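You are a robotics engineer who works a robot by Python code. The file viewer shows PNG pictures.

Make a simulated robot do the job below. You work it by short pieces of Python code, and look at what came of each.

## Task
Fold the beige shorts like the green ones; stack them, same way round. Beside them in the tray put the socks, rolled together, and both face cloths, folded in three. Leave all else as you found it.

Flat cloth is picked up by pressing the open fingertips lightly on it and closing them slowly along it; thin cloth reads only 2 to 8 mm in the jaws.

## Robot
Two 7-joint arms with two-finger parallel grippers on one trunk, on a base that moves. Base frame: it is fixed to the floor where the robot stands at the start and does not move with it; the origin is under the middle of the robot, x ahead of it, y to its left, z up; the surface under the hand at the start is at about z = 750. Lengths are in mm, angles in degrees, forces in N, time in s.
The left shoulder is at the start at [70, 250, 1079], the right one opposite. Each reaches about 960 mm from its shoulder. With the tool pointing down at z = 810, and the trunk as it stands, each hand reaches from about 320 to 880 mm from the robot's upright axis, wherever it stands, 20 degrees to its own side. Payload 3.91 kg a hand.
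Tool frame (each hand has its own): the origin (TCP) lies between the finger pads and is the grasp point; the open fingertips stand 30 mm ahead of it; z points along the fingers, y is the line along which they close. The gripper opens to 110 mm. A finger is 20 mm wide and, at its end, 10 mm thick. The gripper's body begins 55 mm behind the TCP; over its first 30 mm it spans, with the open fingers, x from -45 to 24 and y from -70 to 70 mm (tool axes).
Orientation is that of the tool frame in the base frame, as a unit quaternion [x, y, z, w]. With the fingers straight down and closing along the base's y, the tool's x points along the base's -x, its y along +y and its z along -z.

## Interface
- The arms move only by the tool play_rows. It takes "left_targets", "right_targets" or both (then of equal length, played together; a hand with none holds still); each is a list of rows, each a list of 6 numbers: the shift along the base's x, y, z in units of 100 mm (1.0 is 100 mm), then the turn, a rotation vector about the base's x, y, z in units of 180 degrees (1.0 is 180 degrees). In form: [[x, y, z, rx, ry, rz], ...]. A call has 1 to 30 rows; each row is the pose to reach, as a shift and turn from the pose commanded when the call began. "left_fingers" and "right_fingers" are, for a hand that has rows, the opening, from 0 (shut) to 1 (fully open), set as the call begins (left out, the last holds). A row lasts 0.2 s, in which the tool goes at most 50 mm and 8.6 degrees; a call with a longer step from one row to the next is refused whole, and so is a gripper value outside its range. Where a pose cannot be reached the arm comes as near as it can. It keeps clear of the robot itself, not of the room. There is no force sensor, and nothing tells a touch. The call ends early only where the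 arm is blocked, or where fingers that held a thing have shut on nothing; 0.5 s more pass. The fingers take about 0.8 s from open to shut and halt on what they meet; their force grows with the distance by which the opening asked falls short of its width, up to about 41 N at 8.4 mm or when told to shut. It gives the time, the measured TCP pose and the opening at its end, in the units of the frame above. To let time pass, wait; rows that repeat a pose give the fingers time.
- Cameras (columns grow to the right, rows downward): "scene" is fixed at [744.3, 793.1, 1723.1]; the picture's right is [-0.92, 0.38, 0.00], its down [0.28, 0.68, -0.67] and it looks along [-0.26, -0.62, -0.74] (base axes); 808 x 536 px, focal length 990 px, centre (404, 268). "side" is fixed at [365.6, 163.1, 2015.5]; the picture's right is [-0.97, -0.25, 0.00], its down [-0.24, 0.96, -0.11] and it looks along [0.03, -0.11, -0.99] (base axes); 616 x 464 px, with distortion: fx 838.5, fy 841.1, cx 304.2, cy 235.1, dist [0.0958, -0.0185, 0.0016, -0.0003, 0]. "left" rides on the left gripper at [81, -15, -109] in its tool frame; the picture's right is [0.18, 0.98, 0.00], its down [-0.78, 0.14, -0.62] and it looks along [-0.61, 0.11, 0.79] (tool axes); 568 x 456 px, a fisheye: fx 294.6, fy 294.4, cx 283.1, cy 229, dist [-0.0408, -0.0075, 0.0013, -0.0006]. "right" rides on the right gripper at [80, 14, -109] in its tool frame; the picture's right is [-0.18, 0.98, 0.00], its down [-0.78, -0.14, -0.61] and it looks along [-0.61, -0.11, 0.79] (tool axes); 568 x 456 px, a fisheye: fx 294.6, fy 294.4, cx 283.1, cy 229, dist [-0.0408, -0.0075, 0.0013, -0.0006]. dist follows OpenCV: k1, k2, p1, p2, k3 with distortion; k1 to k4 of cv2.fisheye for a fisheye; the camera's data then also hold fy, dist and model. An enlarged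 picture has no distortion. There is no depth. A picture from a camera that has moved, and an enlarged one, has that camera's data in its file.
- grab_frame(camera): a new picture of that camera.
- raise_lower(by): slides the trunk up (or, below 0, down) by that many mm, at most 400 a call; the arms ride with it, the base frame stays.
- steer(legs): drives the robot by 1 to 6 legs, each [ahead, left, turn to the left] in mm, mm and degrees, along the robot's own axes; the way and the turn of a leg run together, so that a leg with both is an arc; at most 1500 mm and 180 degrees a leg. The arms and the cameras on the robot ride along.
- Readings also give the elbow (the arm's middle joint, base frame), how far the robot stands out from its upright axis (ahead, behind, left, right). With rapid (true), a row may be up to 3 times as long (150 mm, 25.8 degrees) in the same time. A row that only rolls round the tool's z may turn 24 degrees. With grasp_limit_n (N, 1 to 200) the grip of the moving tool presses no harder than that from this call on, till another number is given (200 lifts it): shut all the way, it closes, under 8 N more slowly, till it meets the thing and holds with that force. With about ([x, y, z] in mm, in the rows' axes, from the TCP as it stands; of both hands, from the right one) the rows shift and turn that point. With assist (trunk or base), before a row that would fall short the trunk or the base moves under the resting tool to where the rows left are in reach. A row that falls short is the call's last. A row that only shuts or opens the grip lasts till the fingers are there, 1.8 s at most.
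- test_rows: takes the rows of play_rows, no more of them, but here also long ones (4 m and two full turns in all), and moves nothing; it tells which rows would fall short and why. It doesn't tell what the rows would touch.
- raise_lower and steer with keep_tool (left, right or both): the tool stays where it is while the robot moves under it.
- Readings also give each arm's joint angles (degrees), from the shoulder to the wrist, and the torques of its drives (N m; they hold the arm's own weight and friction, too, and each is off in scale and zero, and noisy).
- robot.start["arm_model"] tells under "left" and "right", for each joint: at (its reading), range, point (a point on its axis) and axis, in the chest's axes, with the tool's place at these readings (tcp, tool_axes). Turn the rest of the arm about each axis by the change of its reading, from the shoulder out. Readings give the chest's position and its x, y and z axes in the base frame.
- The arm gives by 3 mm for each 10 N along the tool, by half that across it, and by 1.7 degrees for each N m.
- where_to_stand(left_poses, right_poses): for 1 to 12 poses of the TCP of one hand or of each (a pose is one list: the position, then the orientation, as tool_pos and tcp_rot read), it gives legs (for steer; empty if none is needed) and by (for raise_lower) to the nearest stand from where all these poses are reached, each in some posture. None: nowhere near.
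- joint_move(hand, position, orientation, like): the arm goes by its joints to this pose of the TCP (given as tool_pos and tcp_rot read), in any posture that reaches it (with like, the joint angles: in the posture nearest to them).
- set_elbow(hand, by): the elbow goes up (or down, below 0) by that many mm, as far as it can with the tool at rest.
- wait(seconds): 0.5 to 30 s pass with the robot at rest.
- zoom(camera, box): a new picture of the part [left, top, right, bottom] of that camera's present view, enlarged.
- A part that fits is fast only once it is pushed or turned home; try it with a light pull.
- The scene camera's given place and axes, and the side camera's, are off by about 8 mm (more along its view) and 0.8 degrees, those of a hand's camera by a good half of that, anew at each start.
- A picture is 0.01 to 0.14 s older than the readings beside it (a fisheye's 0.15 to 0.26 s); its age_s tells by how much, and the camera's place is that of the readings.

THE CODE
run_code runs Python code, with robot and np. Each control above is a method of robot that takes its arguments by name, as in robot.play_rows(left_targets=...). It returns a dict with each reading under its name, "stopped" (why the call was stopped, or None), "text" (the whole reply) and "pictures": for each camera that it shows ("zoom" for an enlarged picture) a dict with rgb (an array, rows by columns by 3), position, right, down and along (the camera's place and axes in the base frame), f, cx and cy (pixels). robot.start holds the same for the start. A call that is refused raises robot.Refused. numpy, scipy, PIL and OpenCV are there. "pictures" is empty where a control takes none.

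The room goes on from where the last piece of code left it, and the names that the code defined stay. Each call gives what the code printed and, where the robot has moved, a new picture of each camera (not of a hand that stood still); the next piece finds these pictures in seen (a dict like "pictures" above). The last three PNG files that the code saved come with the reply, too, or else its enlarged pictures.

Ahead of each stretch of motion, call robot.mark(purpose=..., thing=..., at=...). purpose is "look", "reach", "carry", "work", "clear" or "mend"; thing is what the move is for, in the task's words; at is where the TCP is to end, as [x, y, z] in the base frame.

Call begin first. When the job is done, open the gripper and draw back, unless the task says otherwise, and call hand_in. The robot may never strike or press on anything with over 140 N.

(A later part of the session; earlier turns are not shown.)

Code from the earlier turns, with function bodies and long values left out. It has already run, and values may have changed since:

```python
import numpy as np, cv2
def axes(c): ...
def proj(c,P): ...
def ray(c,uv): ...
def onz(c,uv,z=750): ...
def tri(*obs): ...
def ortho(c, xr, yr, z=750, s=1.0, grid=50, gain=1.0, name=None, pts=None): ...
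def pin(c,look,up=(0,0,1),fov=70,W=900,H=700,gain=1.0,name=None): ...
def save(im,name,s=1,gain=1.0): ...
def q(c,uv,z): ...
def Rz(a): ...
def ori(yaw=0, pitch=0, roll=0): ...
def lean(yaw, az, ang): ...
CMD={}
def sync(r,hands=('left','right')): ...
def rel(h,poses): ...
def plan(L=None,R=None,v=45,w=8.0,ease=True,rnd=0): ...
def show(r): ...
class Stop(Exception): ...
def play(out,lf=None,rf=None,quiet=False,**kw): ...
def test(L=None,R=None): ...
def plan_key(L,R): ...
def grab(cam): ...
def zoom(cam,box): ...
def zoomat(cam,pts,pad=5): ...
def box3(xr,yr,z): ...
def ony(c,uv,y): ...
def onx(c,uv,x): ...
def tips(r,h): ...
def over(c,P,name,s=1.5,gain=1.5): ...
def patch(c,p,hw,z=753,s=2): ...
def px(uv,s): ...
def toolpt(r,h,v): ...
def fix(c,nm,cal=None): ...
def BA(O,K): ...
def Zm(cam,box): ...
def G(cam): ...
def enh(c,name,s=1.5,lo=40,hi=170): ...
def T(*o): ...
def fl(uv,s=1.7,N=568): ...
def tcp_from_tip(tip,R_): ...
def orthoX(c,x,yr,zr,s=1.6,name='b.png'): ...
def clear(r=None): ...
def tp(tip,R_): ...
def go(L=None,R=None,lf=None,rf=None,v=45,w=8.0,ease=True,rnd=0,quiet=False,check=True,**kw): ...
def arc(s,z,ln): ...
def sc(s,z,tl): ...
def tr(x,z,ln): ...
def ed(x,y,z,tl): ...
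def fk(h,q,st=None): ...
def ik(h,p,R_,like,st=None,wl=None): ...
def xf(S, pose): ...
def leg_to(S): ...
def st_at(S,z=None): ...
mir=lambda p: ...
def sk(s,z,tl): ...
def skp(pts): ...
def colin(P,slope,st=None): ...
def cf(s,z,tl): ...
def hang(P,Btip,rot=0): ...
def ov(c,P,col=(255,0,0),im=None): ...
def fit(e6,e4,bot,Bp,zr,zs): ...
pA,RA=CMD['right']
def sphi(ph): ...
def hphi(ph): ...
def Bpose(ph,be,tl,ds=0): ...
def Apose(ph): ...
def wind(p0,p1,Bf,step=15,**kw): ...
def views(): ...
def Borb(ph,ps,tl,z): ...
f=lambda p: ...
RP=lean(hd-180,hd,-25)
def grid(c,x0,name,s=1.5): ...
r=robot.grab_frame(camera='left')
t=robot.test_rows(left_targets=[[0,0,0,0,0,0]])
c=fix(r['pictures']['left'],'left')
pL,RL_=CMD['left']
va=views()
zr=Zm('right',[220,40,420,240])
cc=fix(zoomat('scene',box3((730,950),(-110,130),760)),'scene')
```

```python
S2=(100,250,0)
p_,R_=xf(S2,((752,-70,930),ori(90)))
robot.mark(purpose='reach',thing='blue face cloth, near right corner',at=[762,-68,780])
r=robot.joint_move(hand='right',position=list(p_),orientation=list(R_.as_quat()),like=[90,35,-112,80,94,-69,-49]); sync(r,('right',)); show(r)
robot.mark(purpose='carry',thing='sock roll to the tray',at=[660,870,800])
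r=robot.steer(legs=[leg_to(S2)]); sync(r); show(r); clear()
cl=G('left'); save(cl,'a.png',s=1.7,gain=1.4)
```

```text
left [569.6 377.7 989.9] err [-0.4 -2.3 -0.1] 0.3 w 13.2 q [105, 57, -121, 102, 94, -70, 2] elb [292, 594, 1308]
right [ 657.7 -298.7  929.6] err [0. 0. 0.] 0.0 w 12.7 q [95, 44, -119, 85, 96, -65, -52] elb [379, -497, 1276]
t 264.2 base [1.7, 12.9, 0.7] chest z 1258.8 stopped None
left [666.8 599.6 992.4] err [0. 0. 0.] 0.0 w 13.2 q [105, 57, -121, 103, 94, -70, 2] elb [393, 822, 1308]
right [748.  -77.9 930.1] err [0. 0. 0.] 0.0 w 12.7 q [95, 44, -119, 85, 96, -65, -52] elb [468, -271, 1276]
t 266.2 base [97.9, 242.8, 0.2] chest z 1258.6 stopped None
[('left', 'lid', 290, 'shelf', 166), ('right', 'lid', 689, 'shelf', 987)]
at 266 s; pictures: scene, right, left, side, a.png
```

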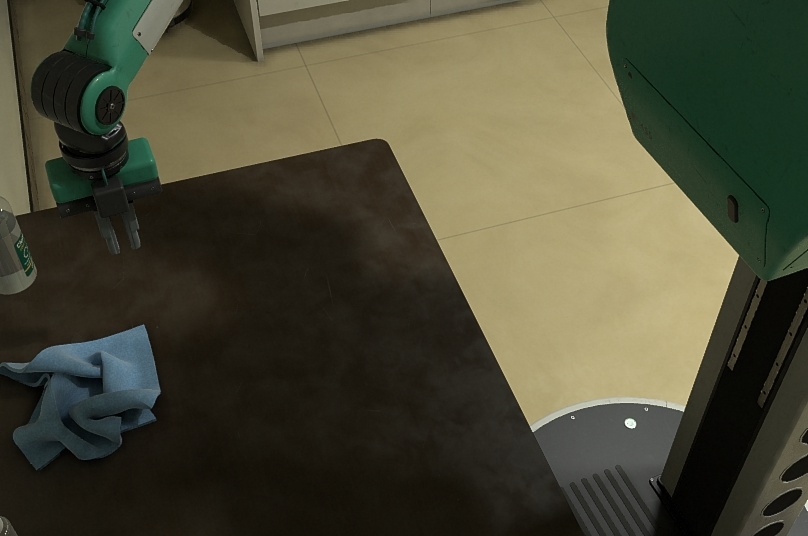

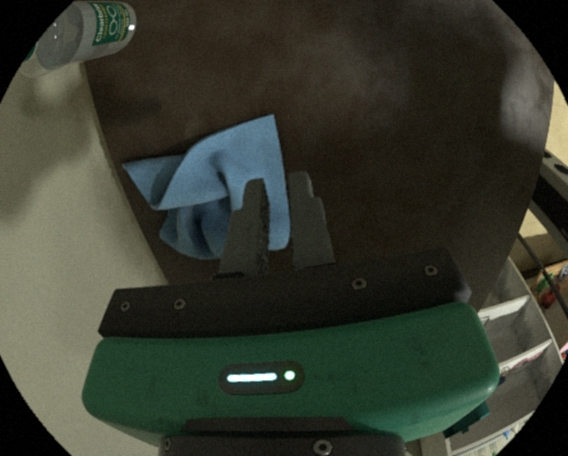

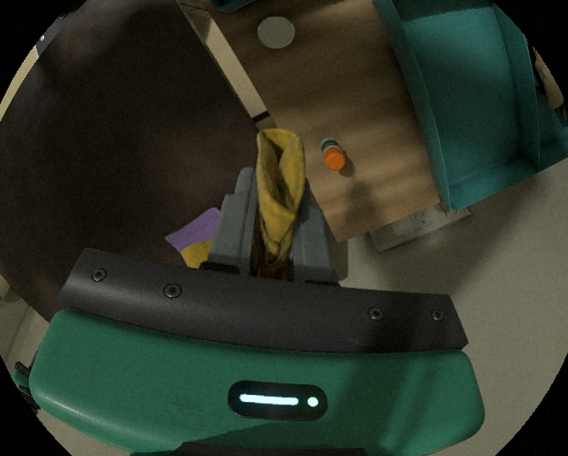

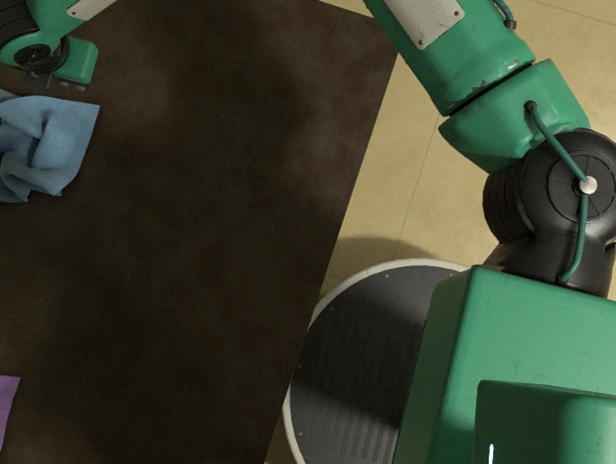

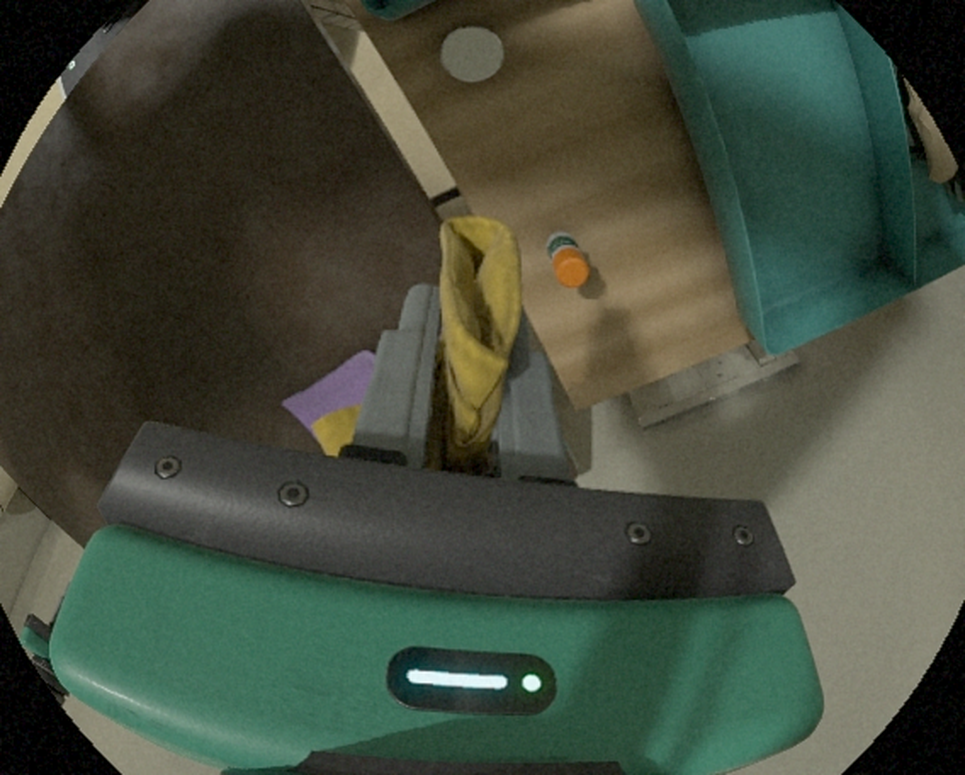

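```python
def rl(x,y,z,tl): return tp((x,y,z),lean(-4,86,tl))
go(L=[rl(672,800,920,22),rl(672,885,860,38)],v=[45,30],rnd=2); clear()
c2=G('left'); save(c2,'a.png',s=1.7,gain=1.5)
ortho(c2,(580,920),(720,980),z=808,s=2.5,gain=1.6,name='o.png')
ortho(c2,(580,920),(720,980),z=748,s=2.5,gain=1.6,name='o2.png')
```

```text
left [672.5 868.6 882.5] err [ 1.8  2.  -1.1] 0.1 w 12.9 q [86, 62, -120, 83, 54, -73, 34] elb [365, 842, 1241]
right [748.9 -75.3 929.8] err [ 0.9  2.6 -0.3] 0.1 w 12.7 q [94, 44, -119, 84, 96, -64, -52] elb [469, -269, 1278]
t 269.8 base [98.0, 242.8, 0.2] chest z 1264.2 stopped None
[('left', 'lid', 202, 'shelf', 139), ('right', 'lid', 688, 'shelf', 984)]
at 270 s; pictures: scene, left, side, a.png, o.png, o2.png
```

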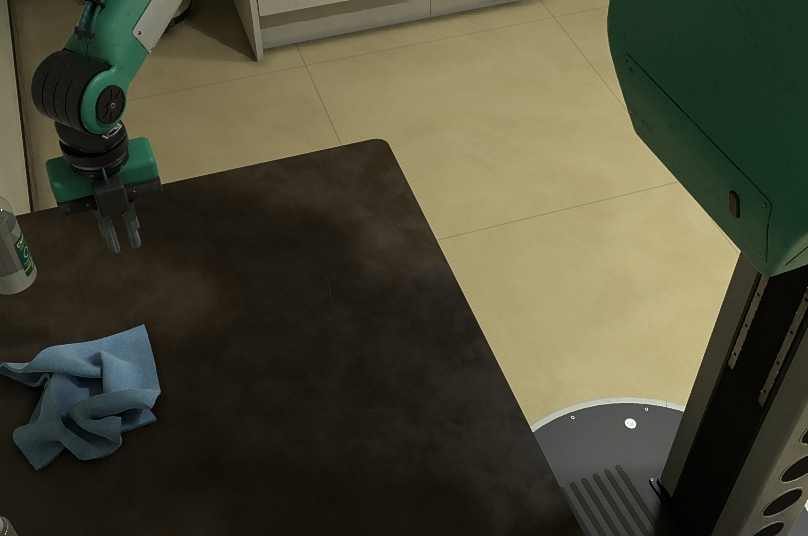

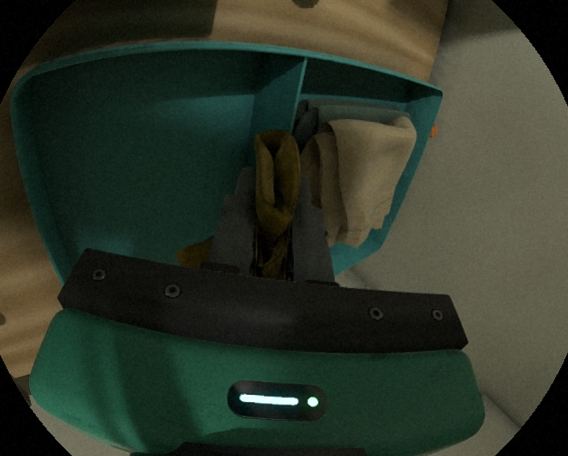

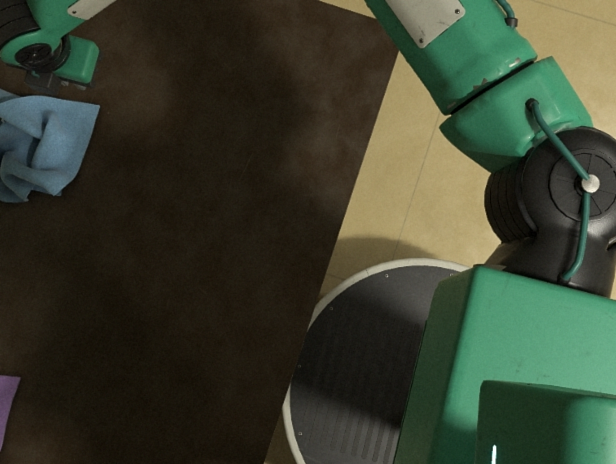

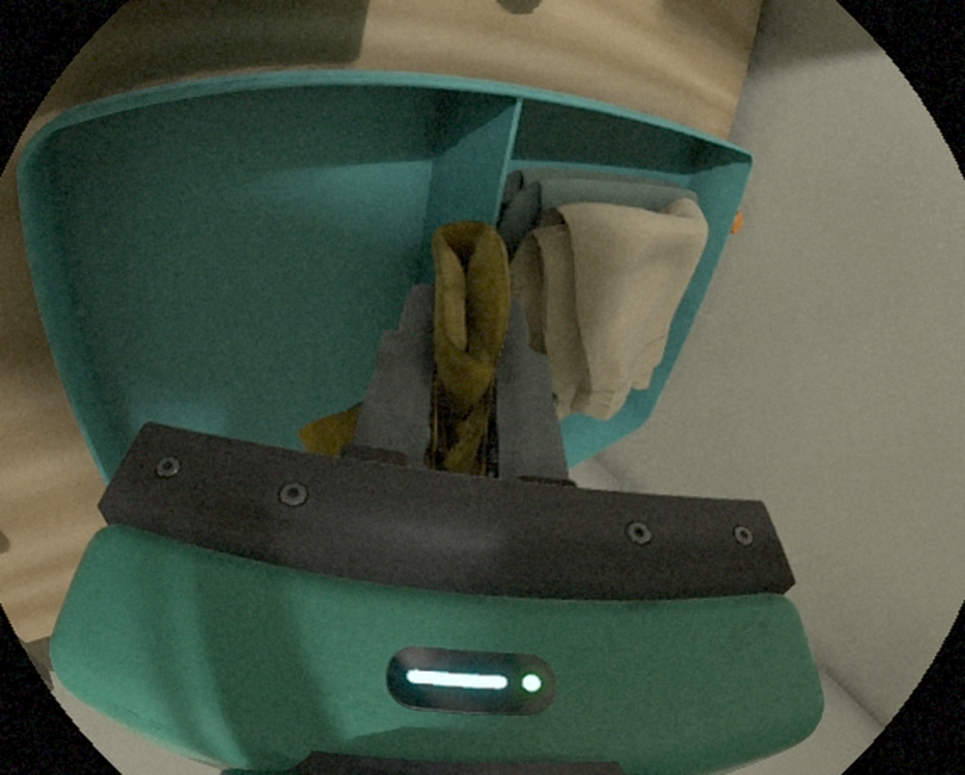

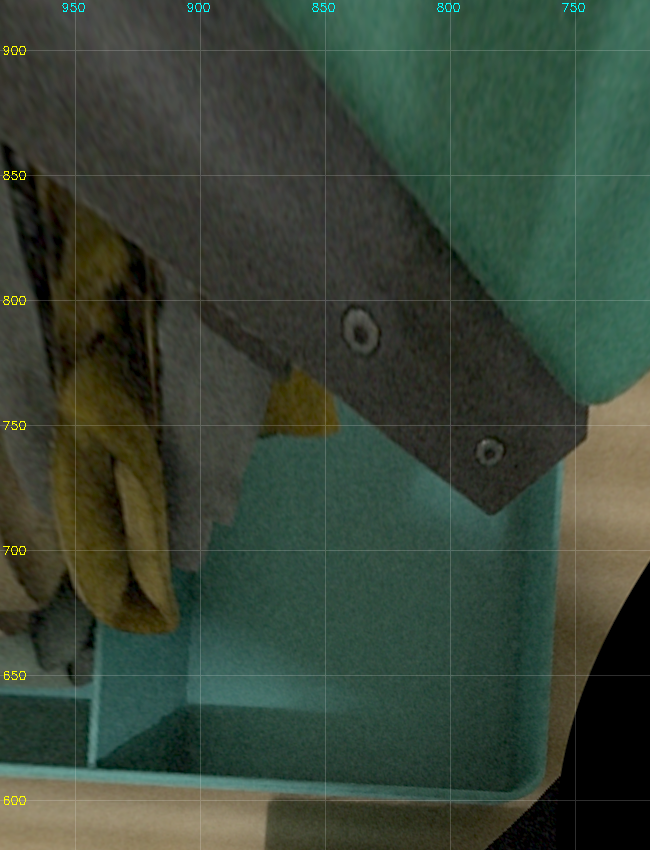

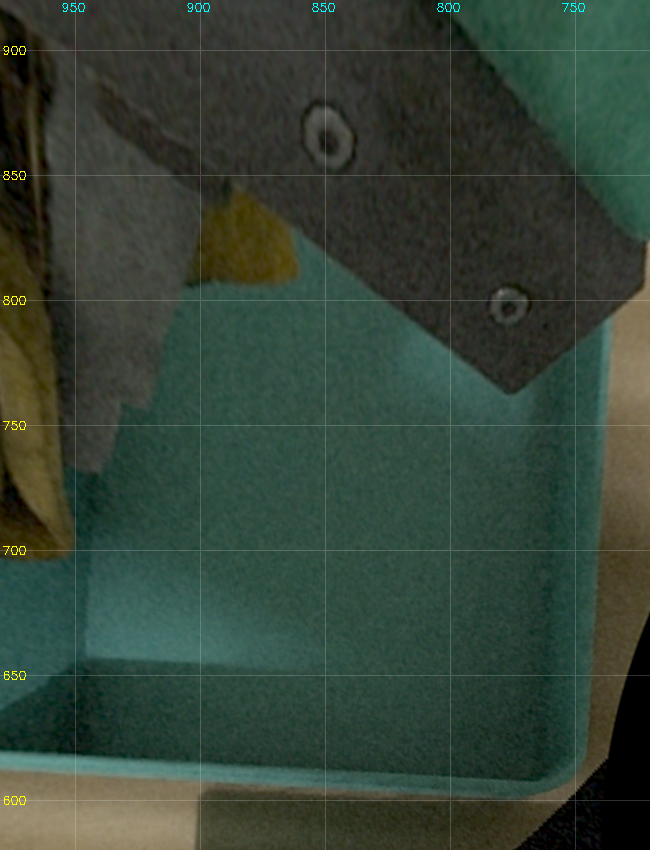

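```python
go(L=[rl(672,915,810,39),rl(672,920,775,40),rl(672,912,768,43)],v=[25,14,6],rnd=1); clear()
c3=G('left'); save(c3,'a.png',s=1.7,gain=1.7)
```

```text
left [672.  893.9 788.9] err [ 1.4  2.3 -1. ] 0.3 w 12.7 q [75, 55, -123, 70, 50, -64, 40] elb [399, 813, 1191]
right [749.  -75.5 929.8] err [ 1.   2.4 -0.3] 0.1 w 12.7 q [95, 44, -119, 85, 96, -65, -52] elb [469, -270, 1278]
t 275.0 base [98.0, 242.8, 0.2] chest z 1262.8 stopped None
[('left', 'lid', 162, 'shelf', 174), ('right', 'lid', 688, 'shelf', 984)]
at 275 s; pictures: scene, left, side, a.png
```

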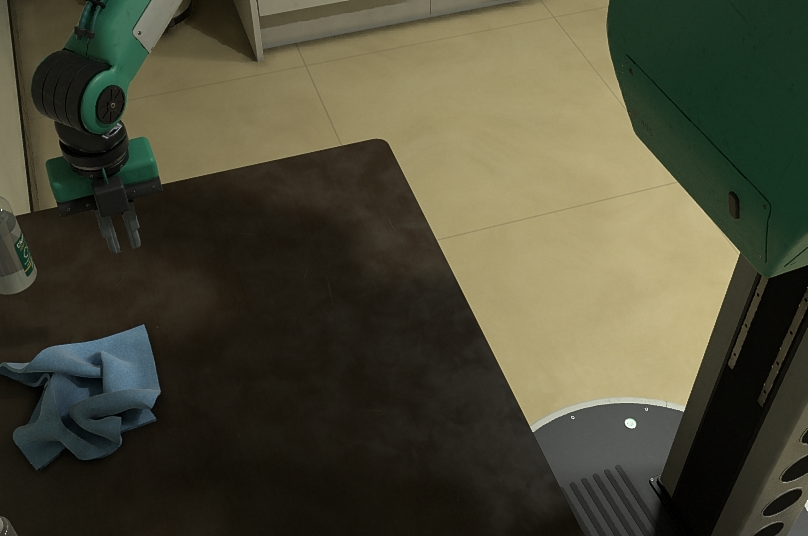

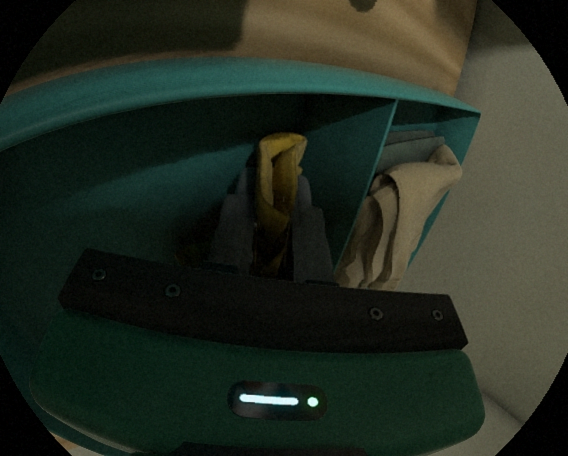

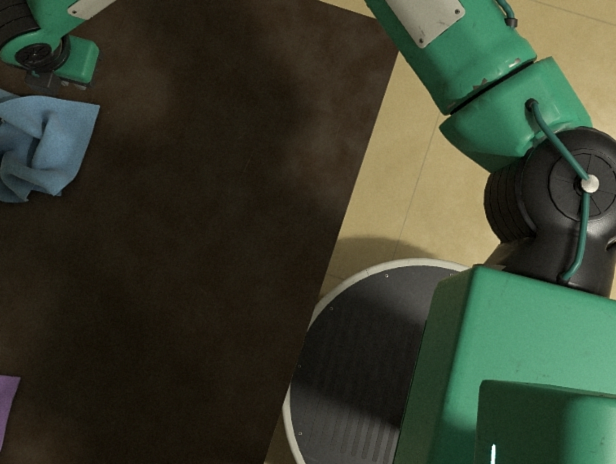

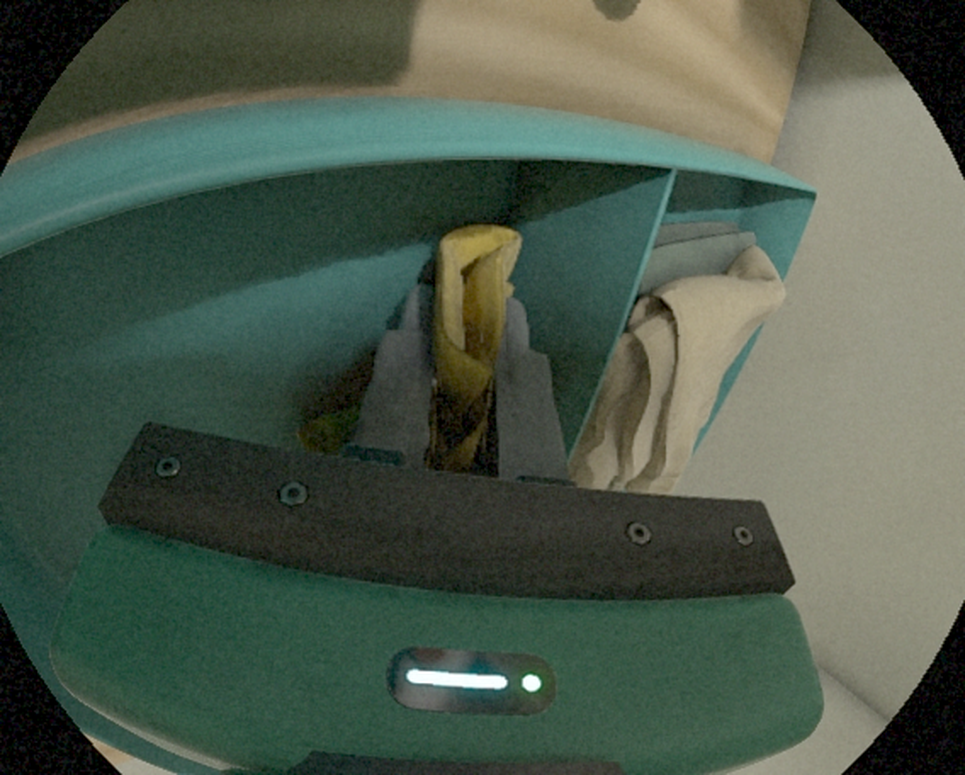

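```python
pB,RB_=tp(pA+RA.apply([22,0,75]),RP)
P,e=tri((va[1],(280/1.2,196/1.2)),(va[2],((749-682)/1.2,571/1.2))); tb=RB_.inv().apply(P-pB); print(tb,e)
print('now',CMD['left'][0]+CMD['left'][1].apply(tb))
z=Zm('left',[130,170,290,290]); enh(z,'a.png',s=1.4,lo=5,hi=90)
ortho(c3,(600,760),(740,980),z=750,s=3,gain=2,name='o.png')
```

```text
[-25.50226938 -42.48168364  -3.06938307] [0.3, 0.3]
now [693.69963748 856.72927148 763.21297714]
at 275 s; pictures: a.png, o.png
```

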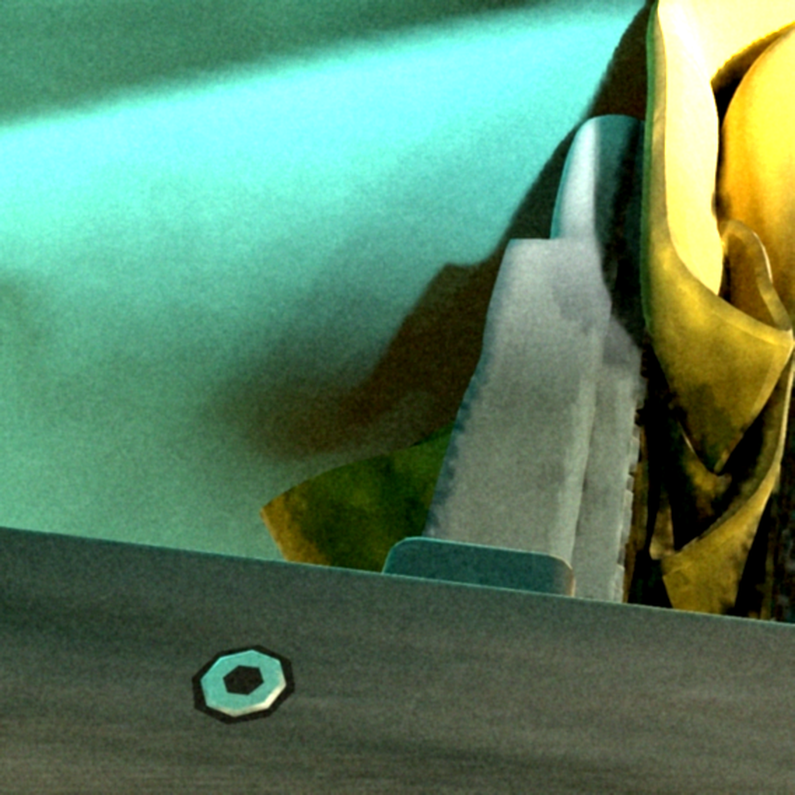

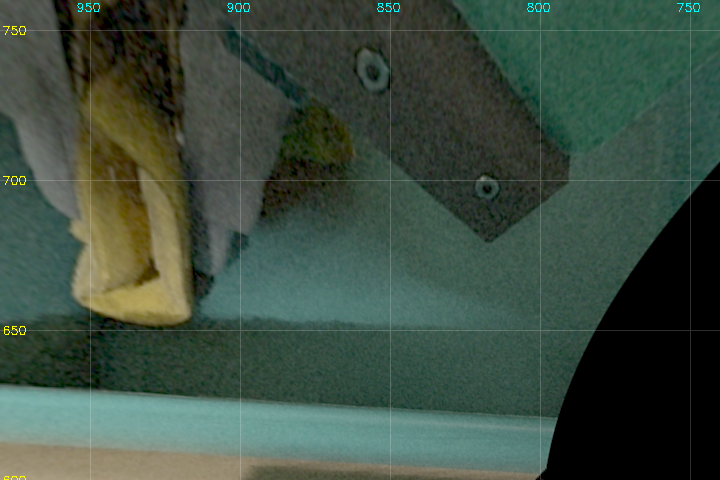

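```python
robot.mark(purpose='clear',thing='sock roll',at=[665,820,900])
go(L=[rl(672,910,770,43)],lf=0.23,quiet=True)
c3=G('left')
go(L=[rl(668,890,784,42),rl(666,868,812,38),rl(690,850,880,12)],v=[10,16,35],rnd=1); clear()
c4=G('left'); save(np.hstack([c3['rgb'],c4['rgb']]),'a.png',s=1.4,gain=1.8)
z=Zm('left',[200,50,420,270]); save(z,'b.png',s=1.5,gain=1.7)
```

```text
left [690.8 845.4 908.3] err [ 1.2  1.6 -1. ] 0.2 w 24.9 q [86, 65, -111, 78, 81, -68, 12] elb [347, 852, 1245]
right [749.  -75.4 929.8] err [ 1.   2.5 -0.3] 0.1 w 12.7 q [94, 44, -119, 84, 96, -64, -52] elb [469, -269, 1278]
t 278.5 base [98.0, 242.8, 0.2] chest z 1264.3 stopped None
[('left', 'lid', 223, 'shelf', 128), ('right', 'lid', 688, 'shelf', 984)]
at 279 s; pictures: scene, left, side, a.png, b.png
```

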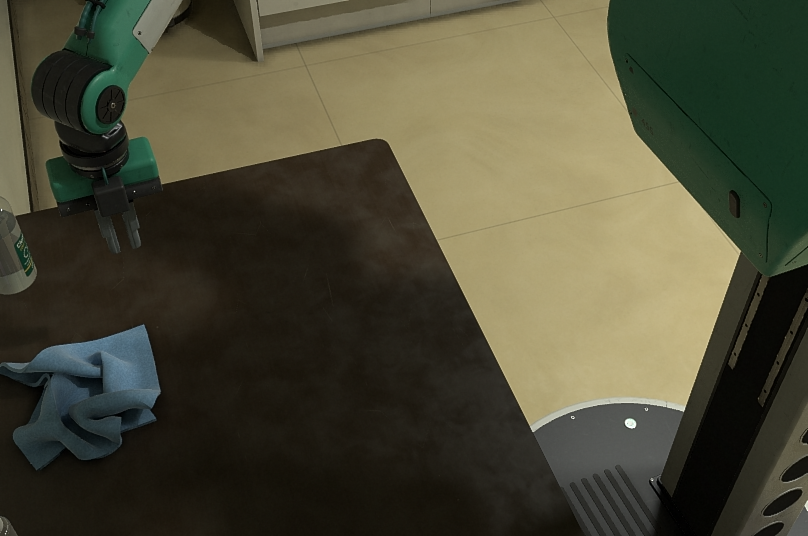

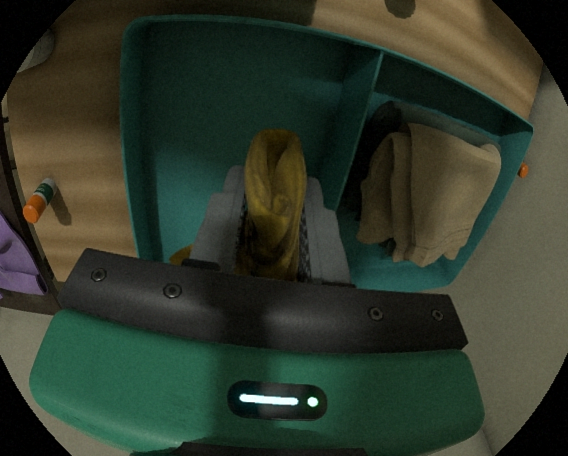

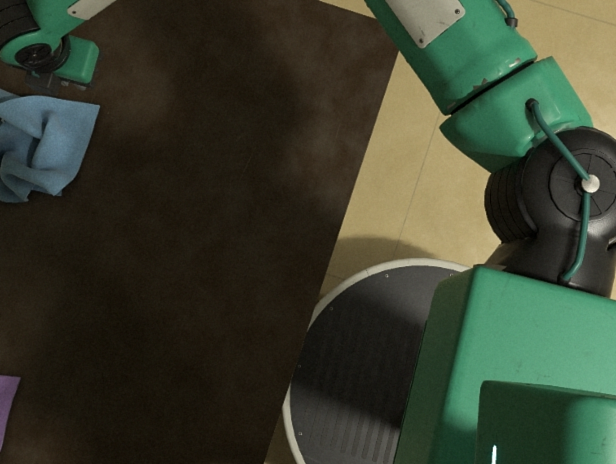

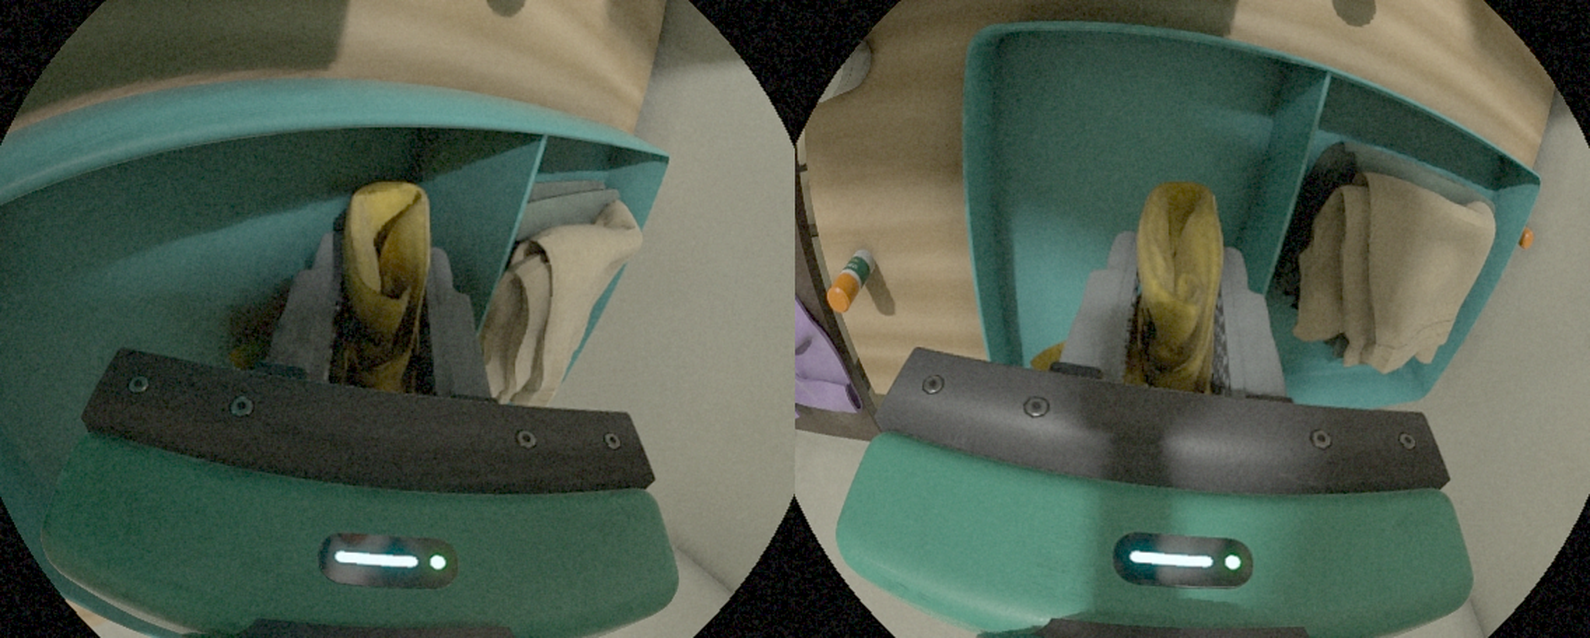

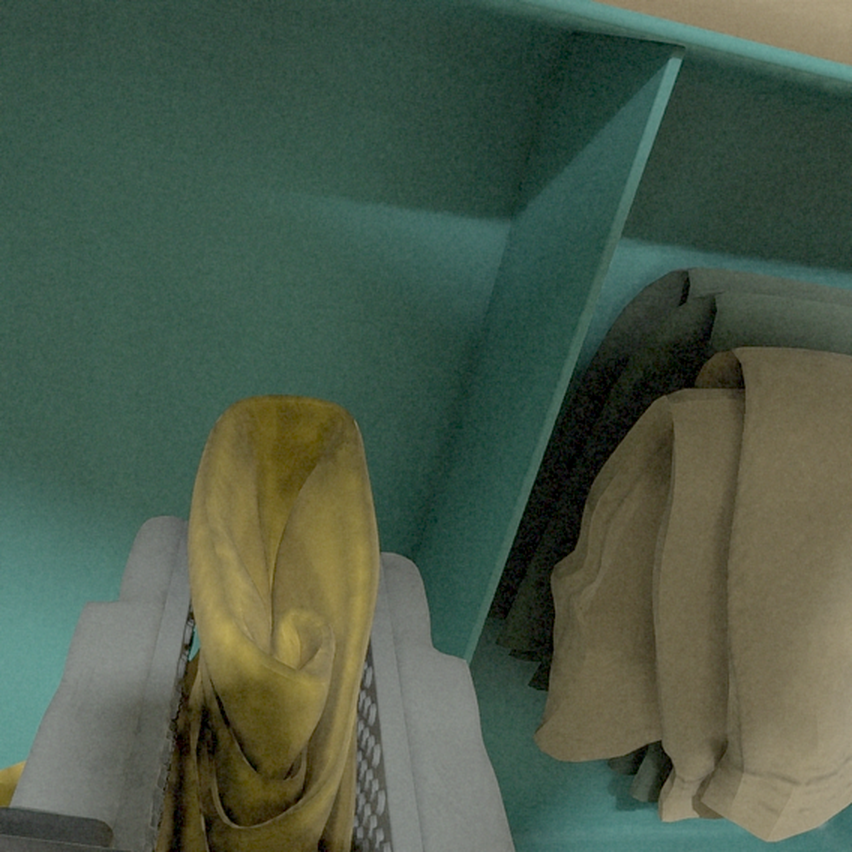

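```python
robot.mark(purpose='mend',thing='sock roll: set it down in the tray',at=[671,888,800])
go(L=[rl(676,900,820,38),rl(674,916,780,42),rl(674,907,777,42)],lf=0.19,v=[35,16,6],rnd=1,quiet=True)
c3=G('left')
robot.mark(purpose='clear',thing='sock roll',at=[665,820,900])
go(L=[rl(674,907,778,42)],lf=0.5)
c4=G('left'); save(np.hstack([c3['rgb'],c4['rgb']]),'a.png',s=1.4,gain=1.8)
```

```text
left [673.5 889.3 799.6] err [ 0.9  2.3 -0.7] 0.2 w 48.0 q [77, 55, -123, 72, 51, -65, 39] elb [398, 815, 1199]
right [748.8 -75.4 929.8] err [ 0.8  2.5 -0.3] 0.1 w 12.7 q [94, 44, -119, 84, 96, -64, -52] elb [470, -269, 1279]
t 282.7 base [98.0, 242.8, 0.2] chest z 1265.2 stopped None
at 283 s; pictures: scene, left, side, a.png
```

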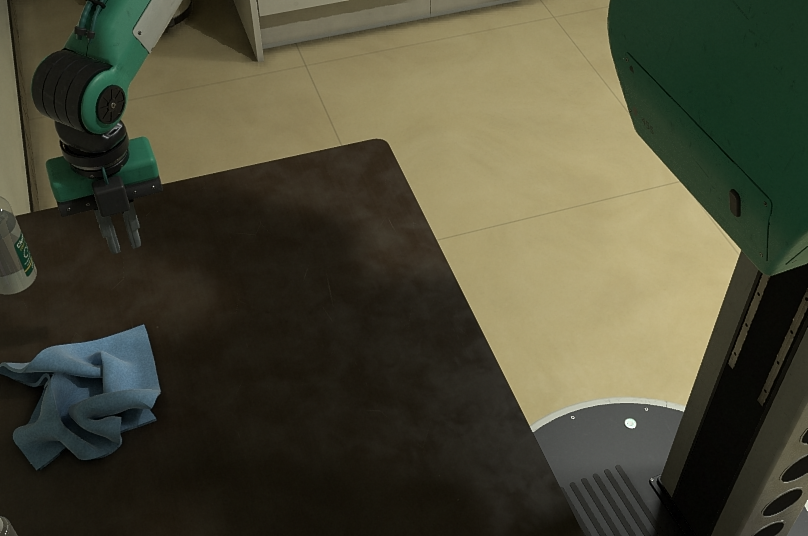

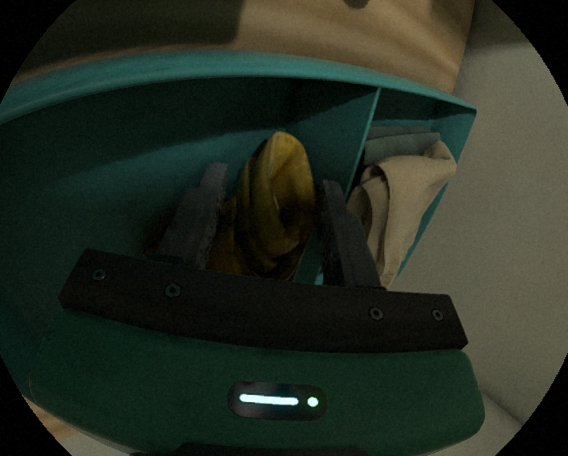

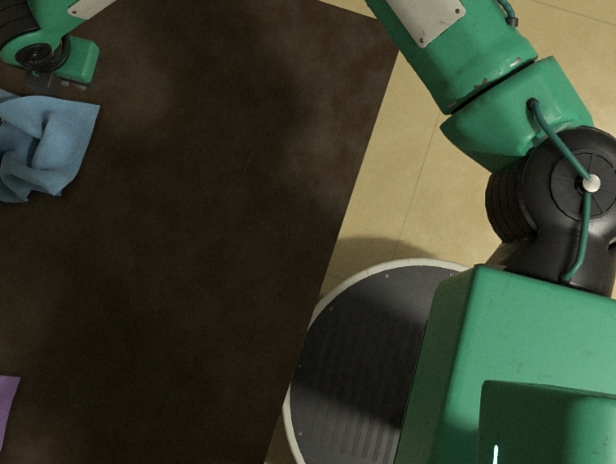

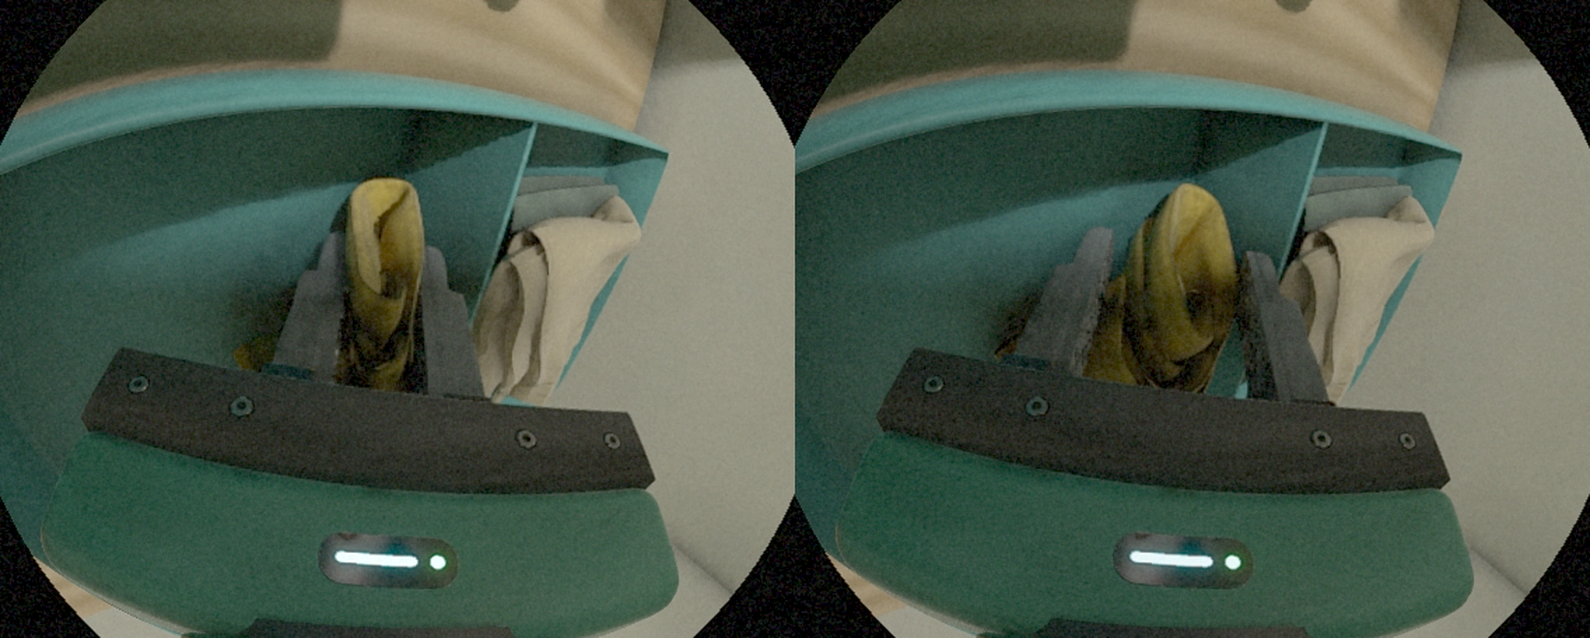

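```python
go(L=[rl(664,890,795,41),rl(660,870,825,34),rl(680,850,870,10)],v=[10,18,35],rnd=1); clear()
c4=G('left'); save(c4,'a.png',s=1.7,gain=1.8)
z=Zm('left',[190,60,390,260]); save(z,'b.png',s=1.5,gain=1.7)
ortho(c4,(600,800),(740,980),z=765,s=3,gain=1.8,name='o.png')
```

```text
left [681.2 845.9 897.7] err [ 1.6  1.1 -1.8] 0.1 w 55.2 q [87, 66, -113, 78, 84, -66, 12] elb [342, 855, 1246]
right [749.  -75.3 929.8] err [ 1.   2.6 -0.3] 0.1 w 12.7 q [95, 44, -119, 84, 96, -65, -52] elb [469, -269, 1278]
t 288.1 base [98.0, 242.8, 0.2] chest z 1263.2 stopped None
[('left', 'lid', 218, 'shelf', 125), ('right', 'lid', 688, 'shelf', 984)]
at 288 s; pictures: scene, left, side, a.png, b.png, o.png
```

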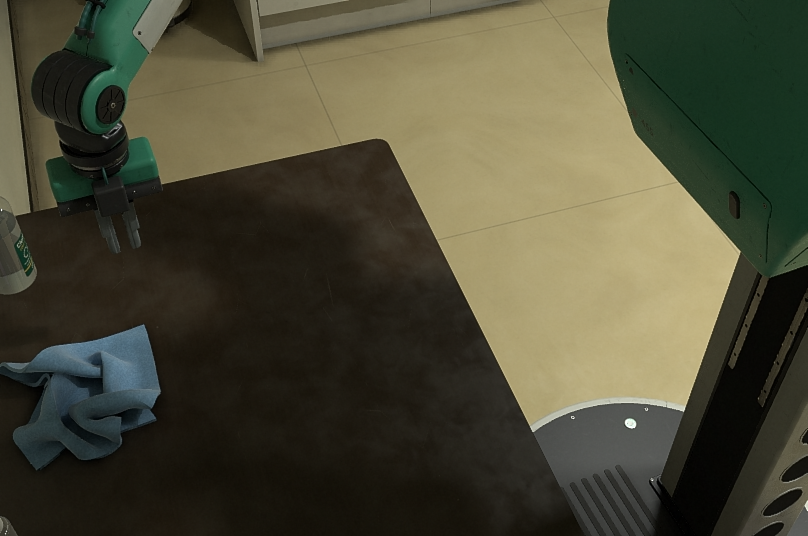

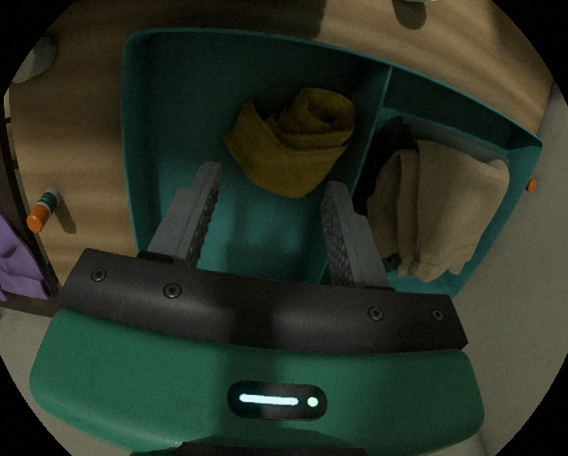

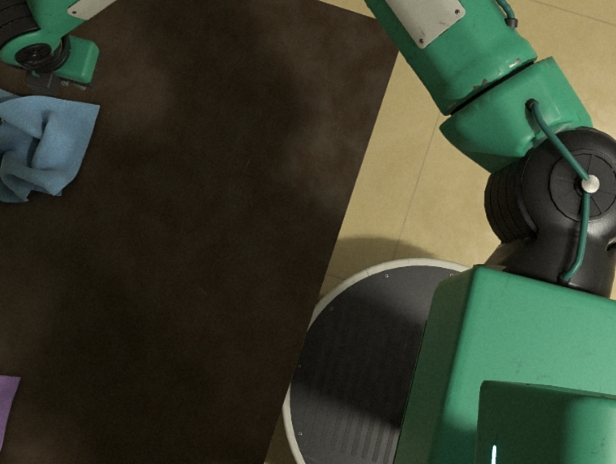

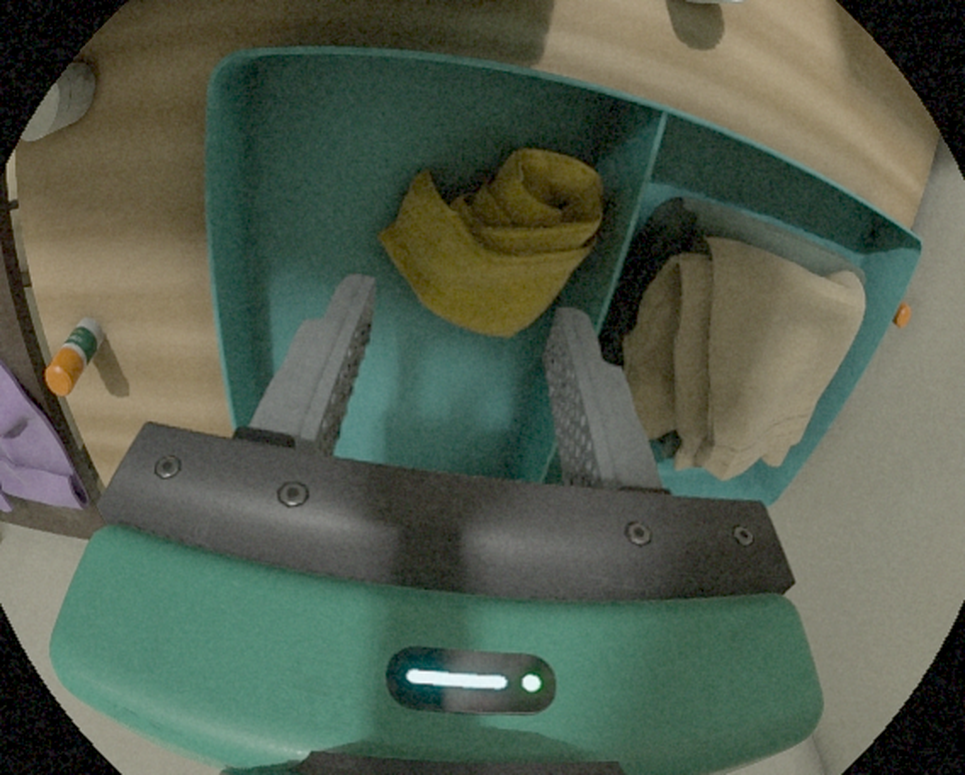

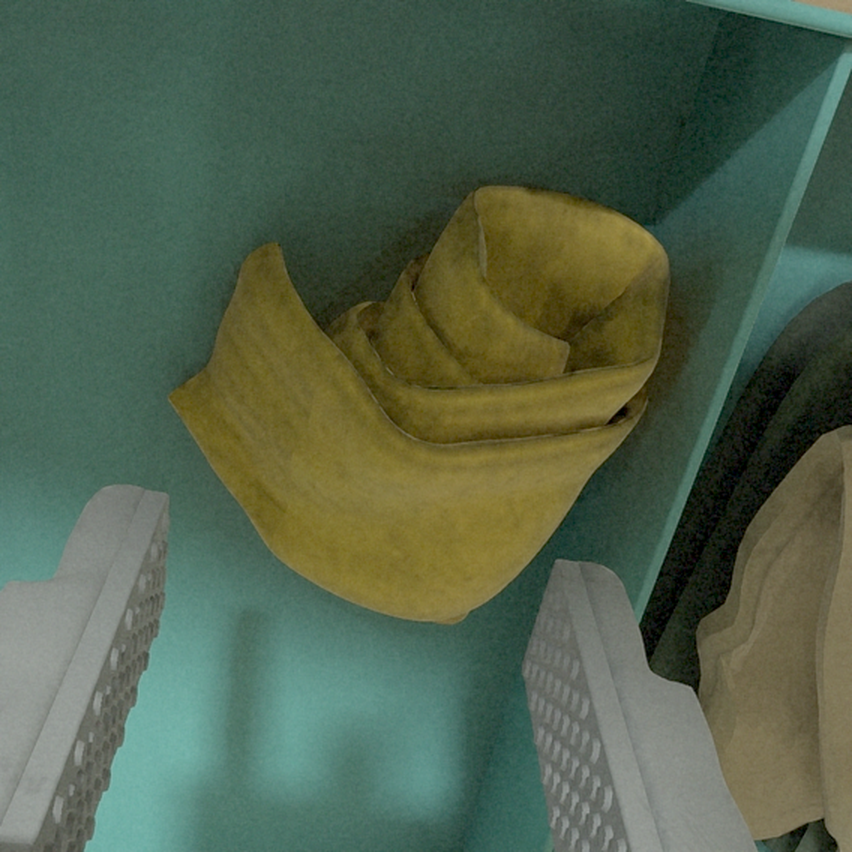

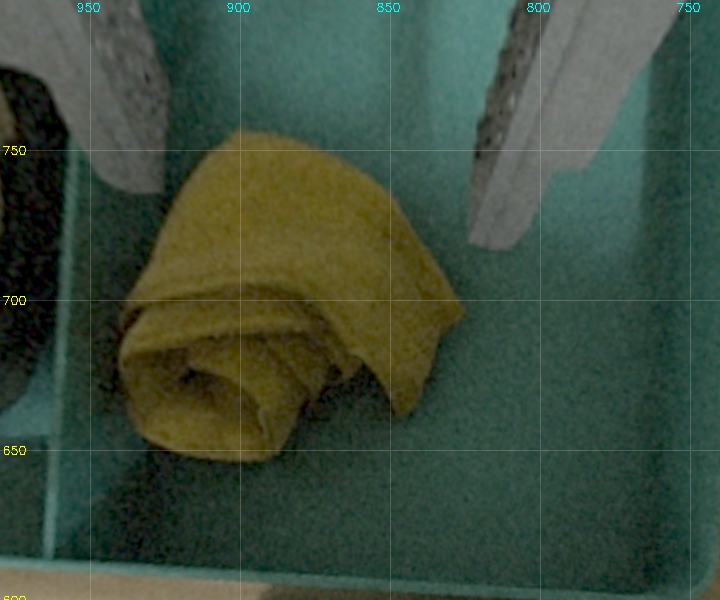

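```python
robot.mark(purpose='mend',thing='sock roll: tuck the cuff ends under',at=[702,872,786])
zA_=z
go(L=[tp((702,868,835),ori(-20))],lf=1.0,v=25)
c5=G('left'); z5=Zm('left',[150,30,410,290]); save(z5,'b.png',s=1.5,gain=1.7)
ortho(c5,(600,800),(740,980),z=755,s=3,gain=1.8,name='o.png')
ortho(c5,(600,800),(740,980),z=780,s=3,gain=1.8,name='o2.png')
```

```text
left [703.7 869.3 862.5] err [ 1.7  1.3 -2.5] 0.3 w 109.8 q [79, 61, -108, 61, 100, -63, -22] elb [368, 838, 1218]
right [748.9 -75.2 929.9] err [ 0.9  2.7 -0.2] 0.1 w 12.7 q [95, 44, -119, 85, 96, -65, -52] elb [469, -270, 1278]
t 289.4 base [98.0, 242.8, 0.2] chest z 1263.2 stopped None
at 289 s; pictures: scene, left, side, b.png, o.png, o2.png
```

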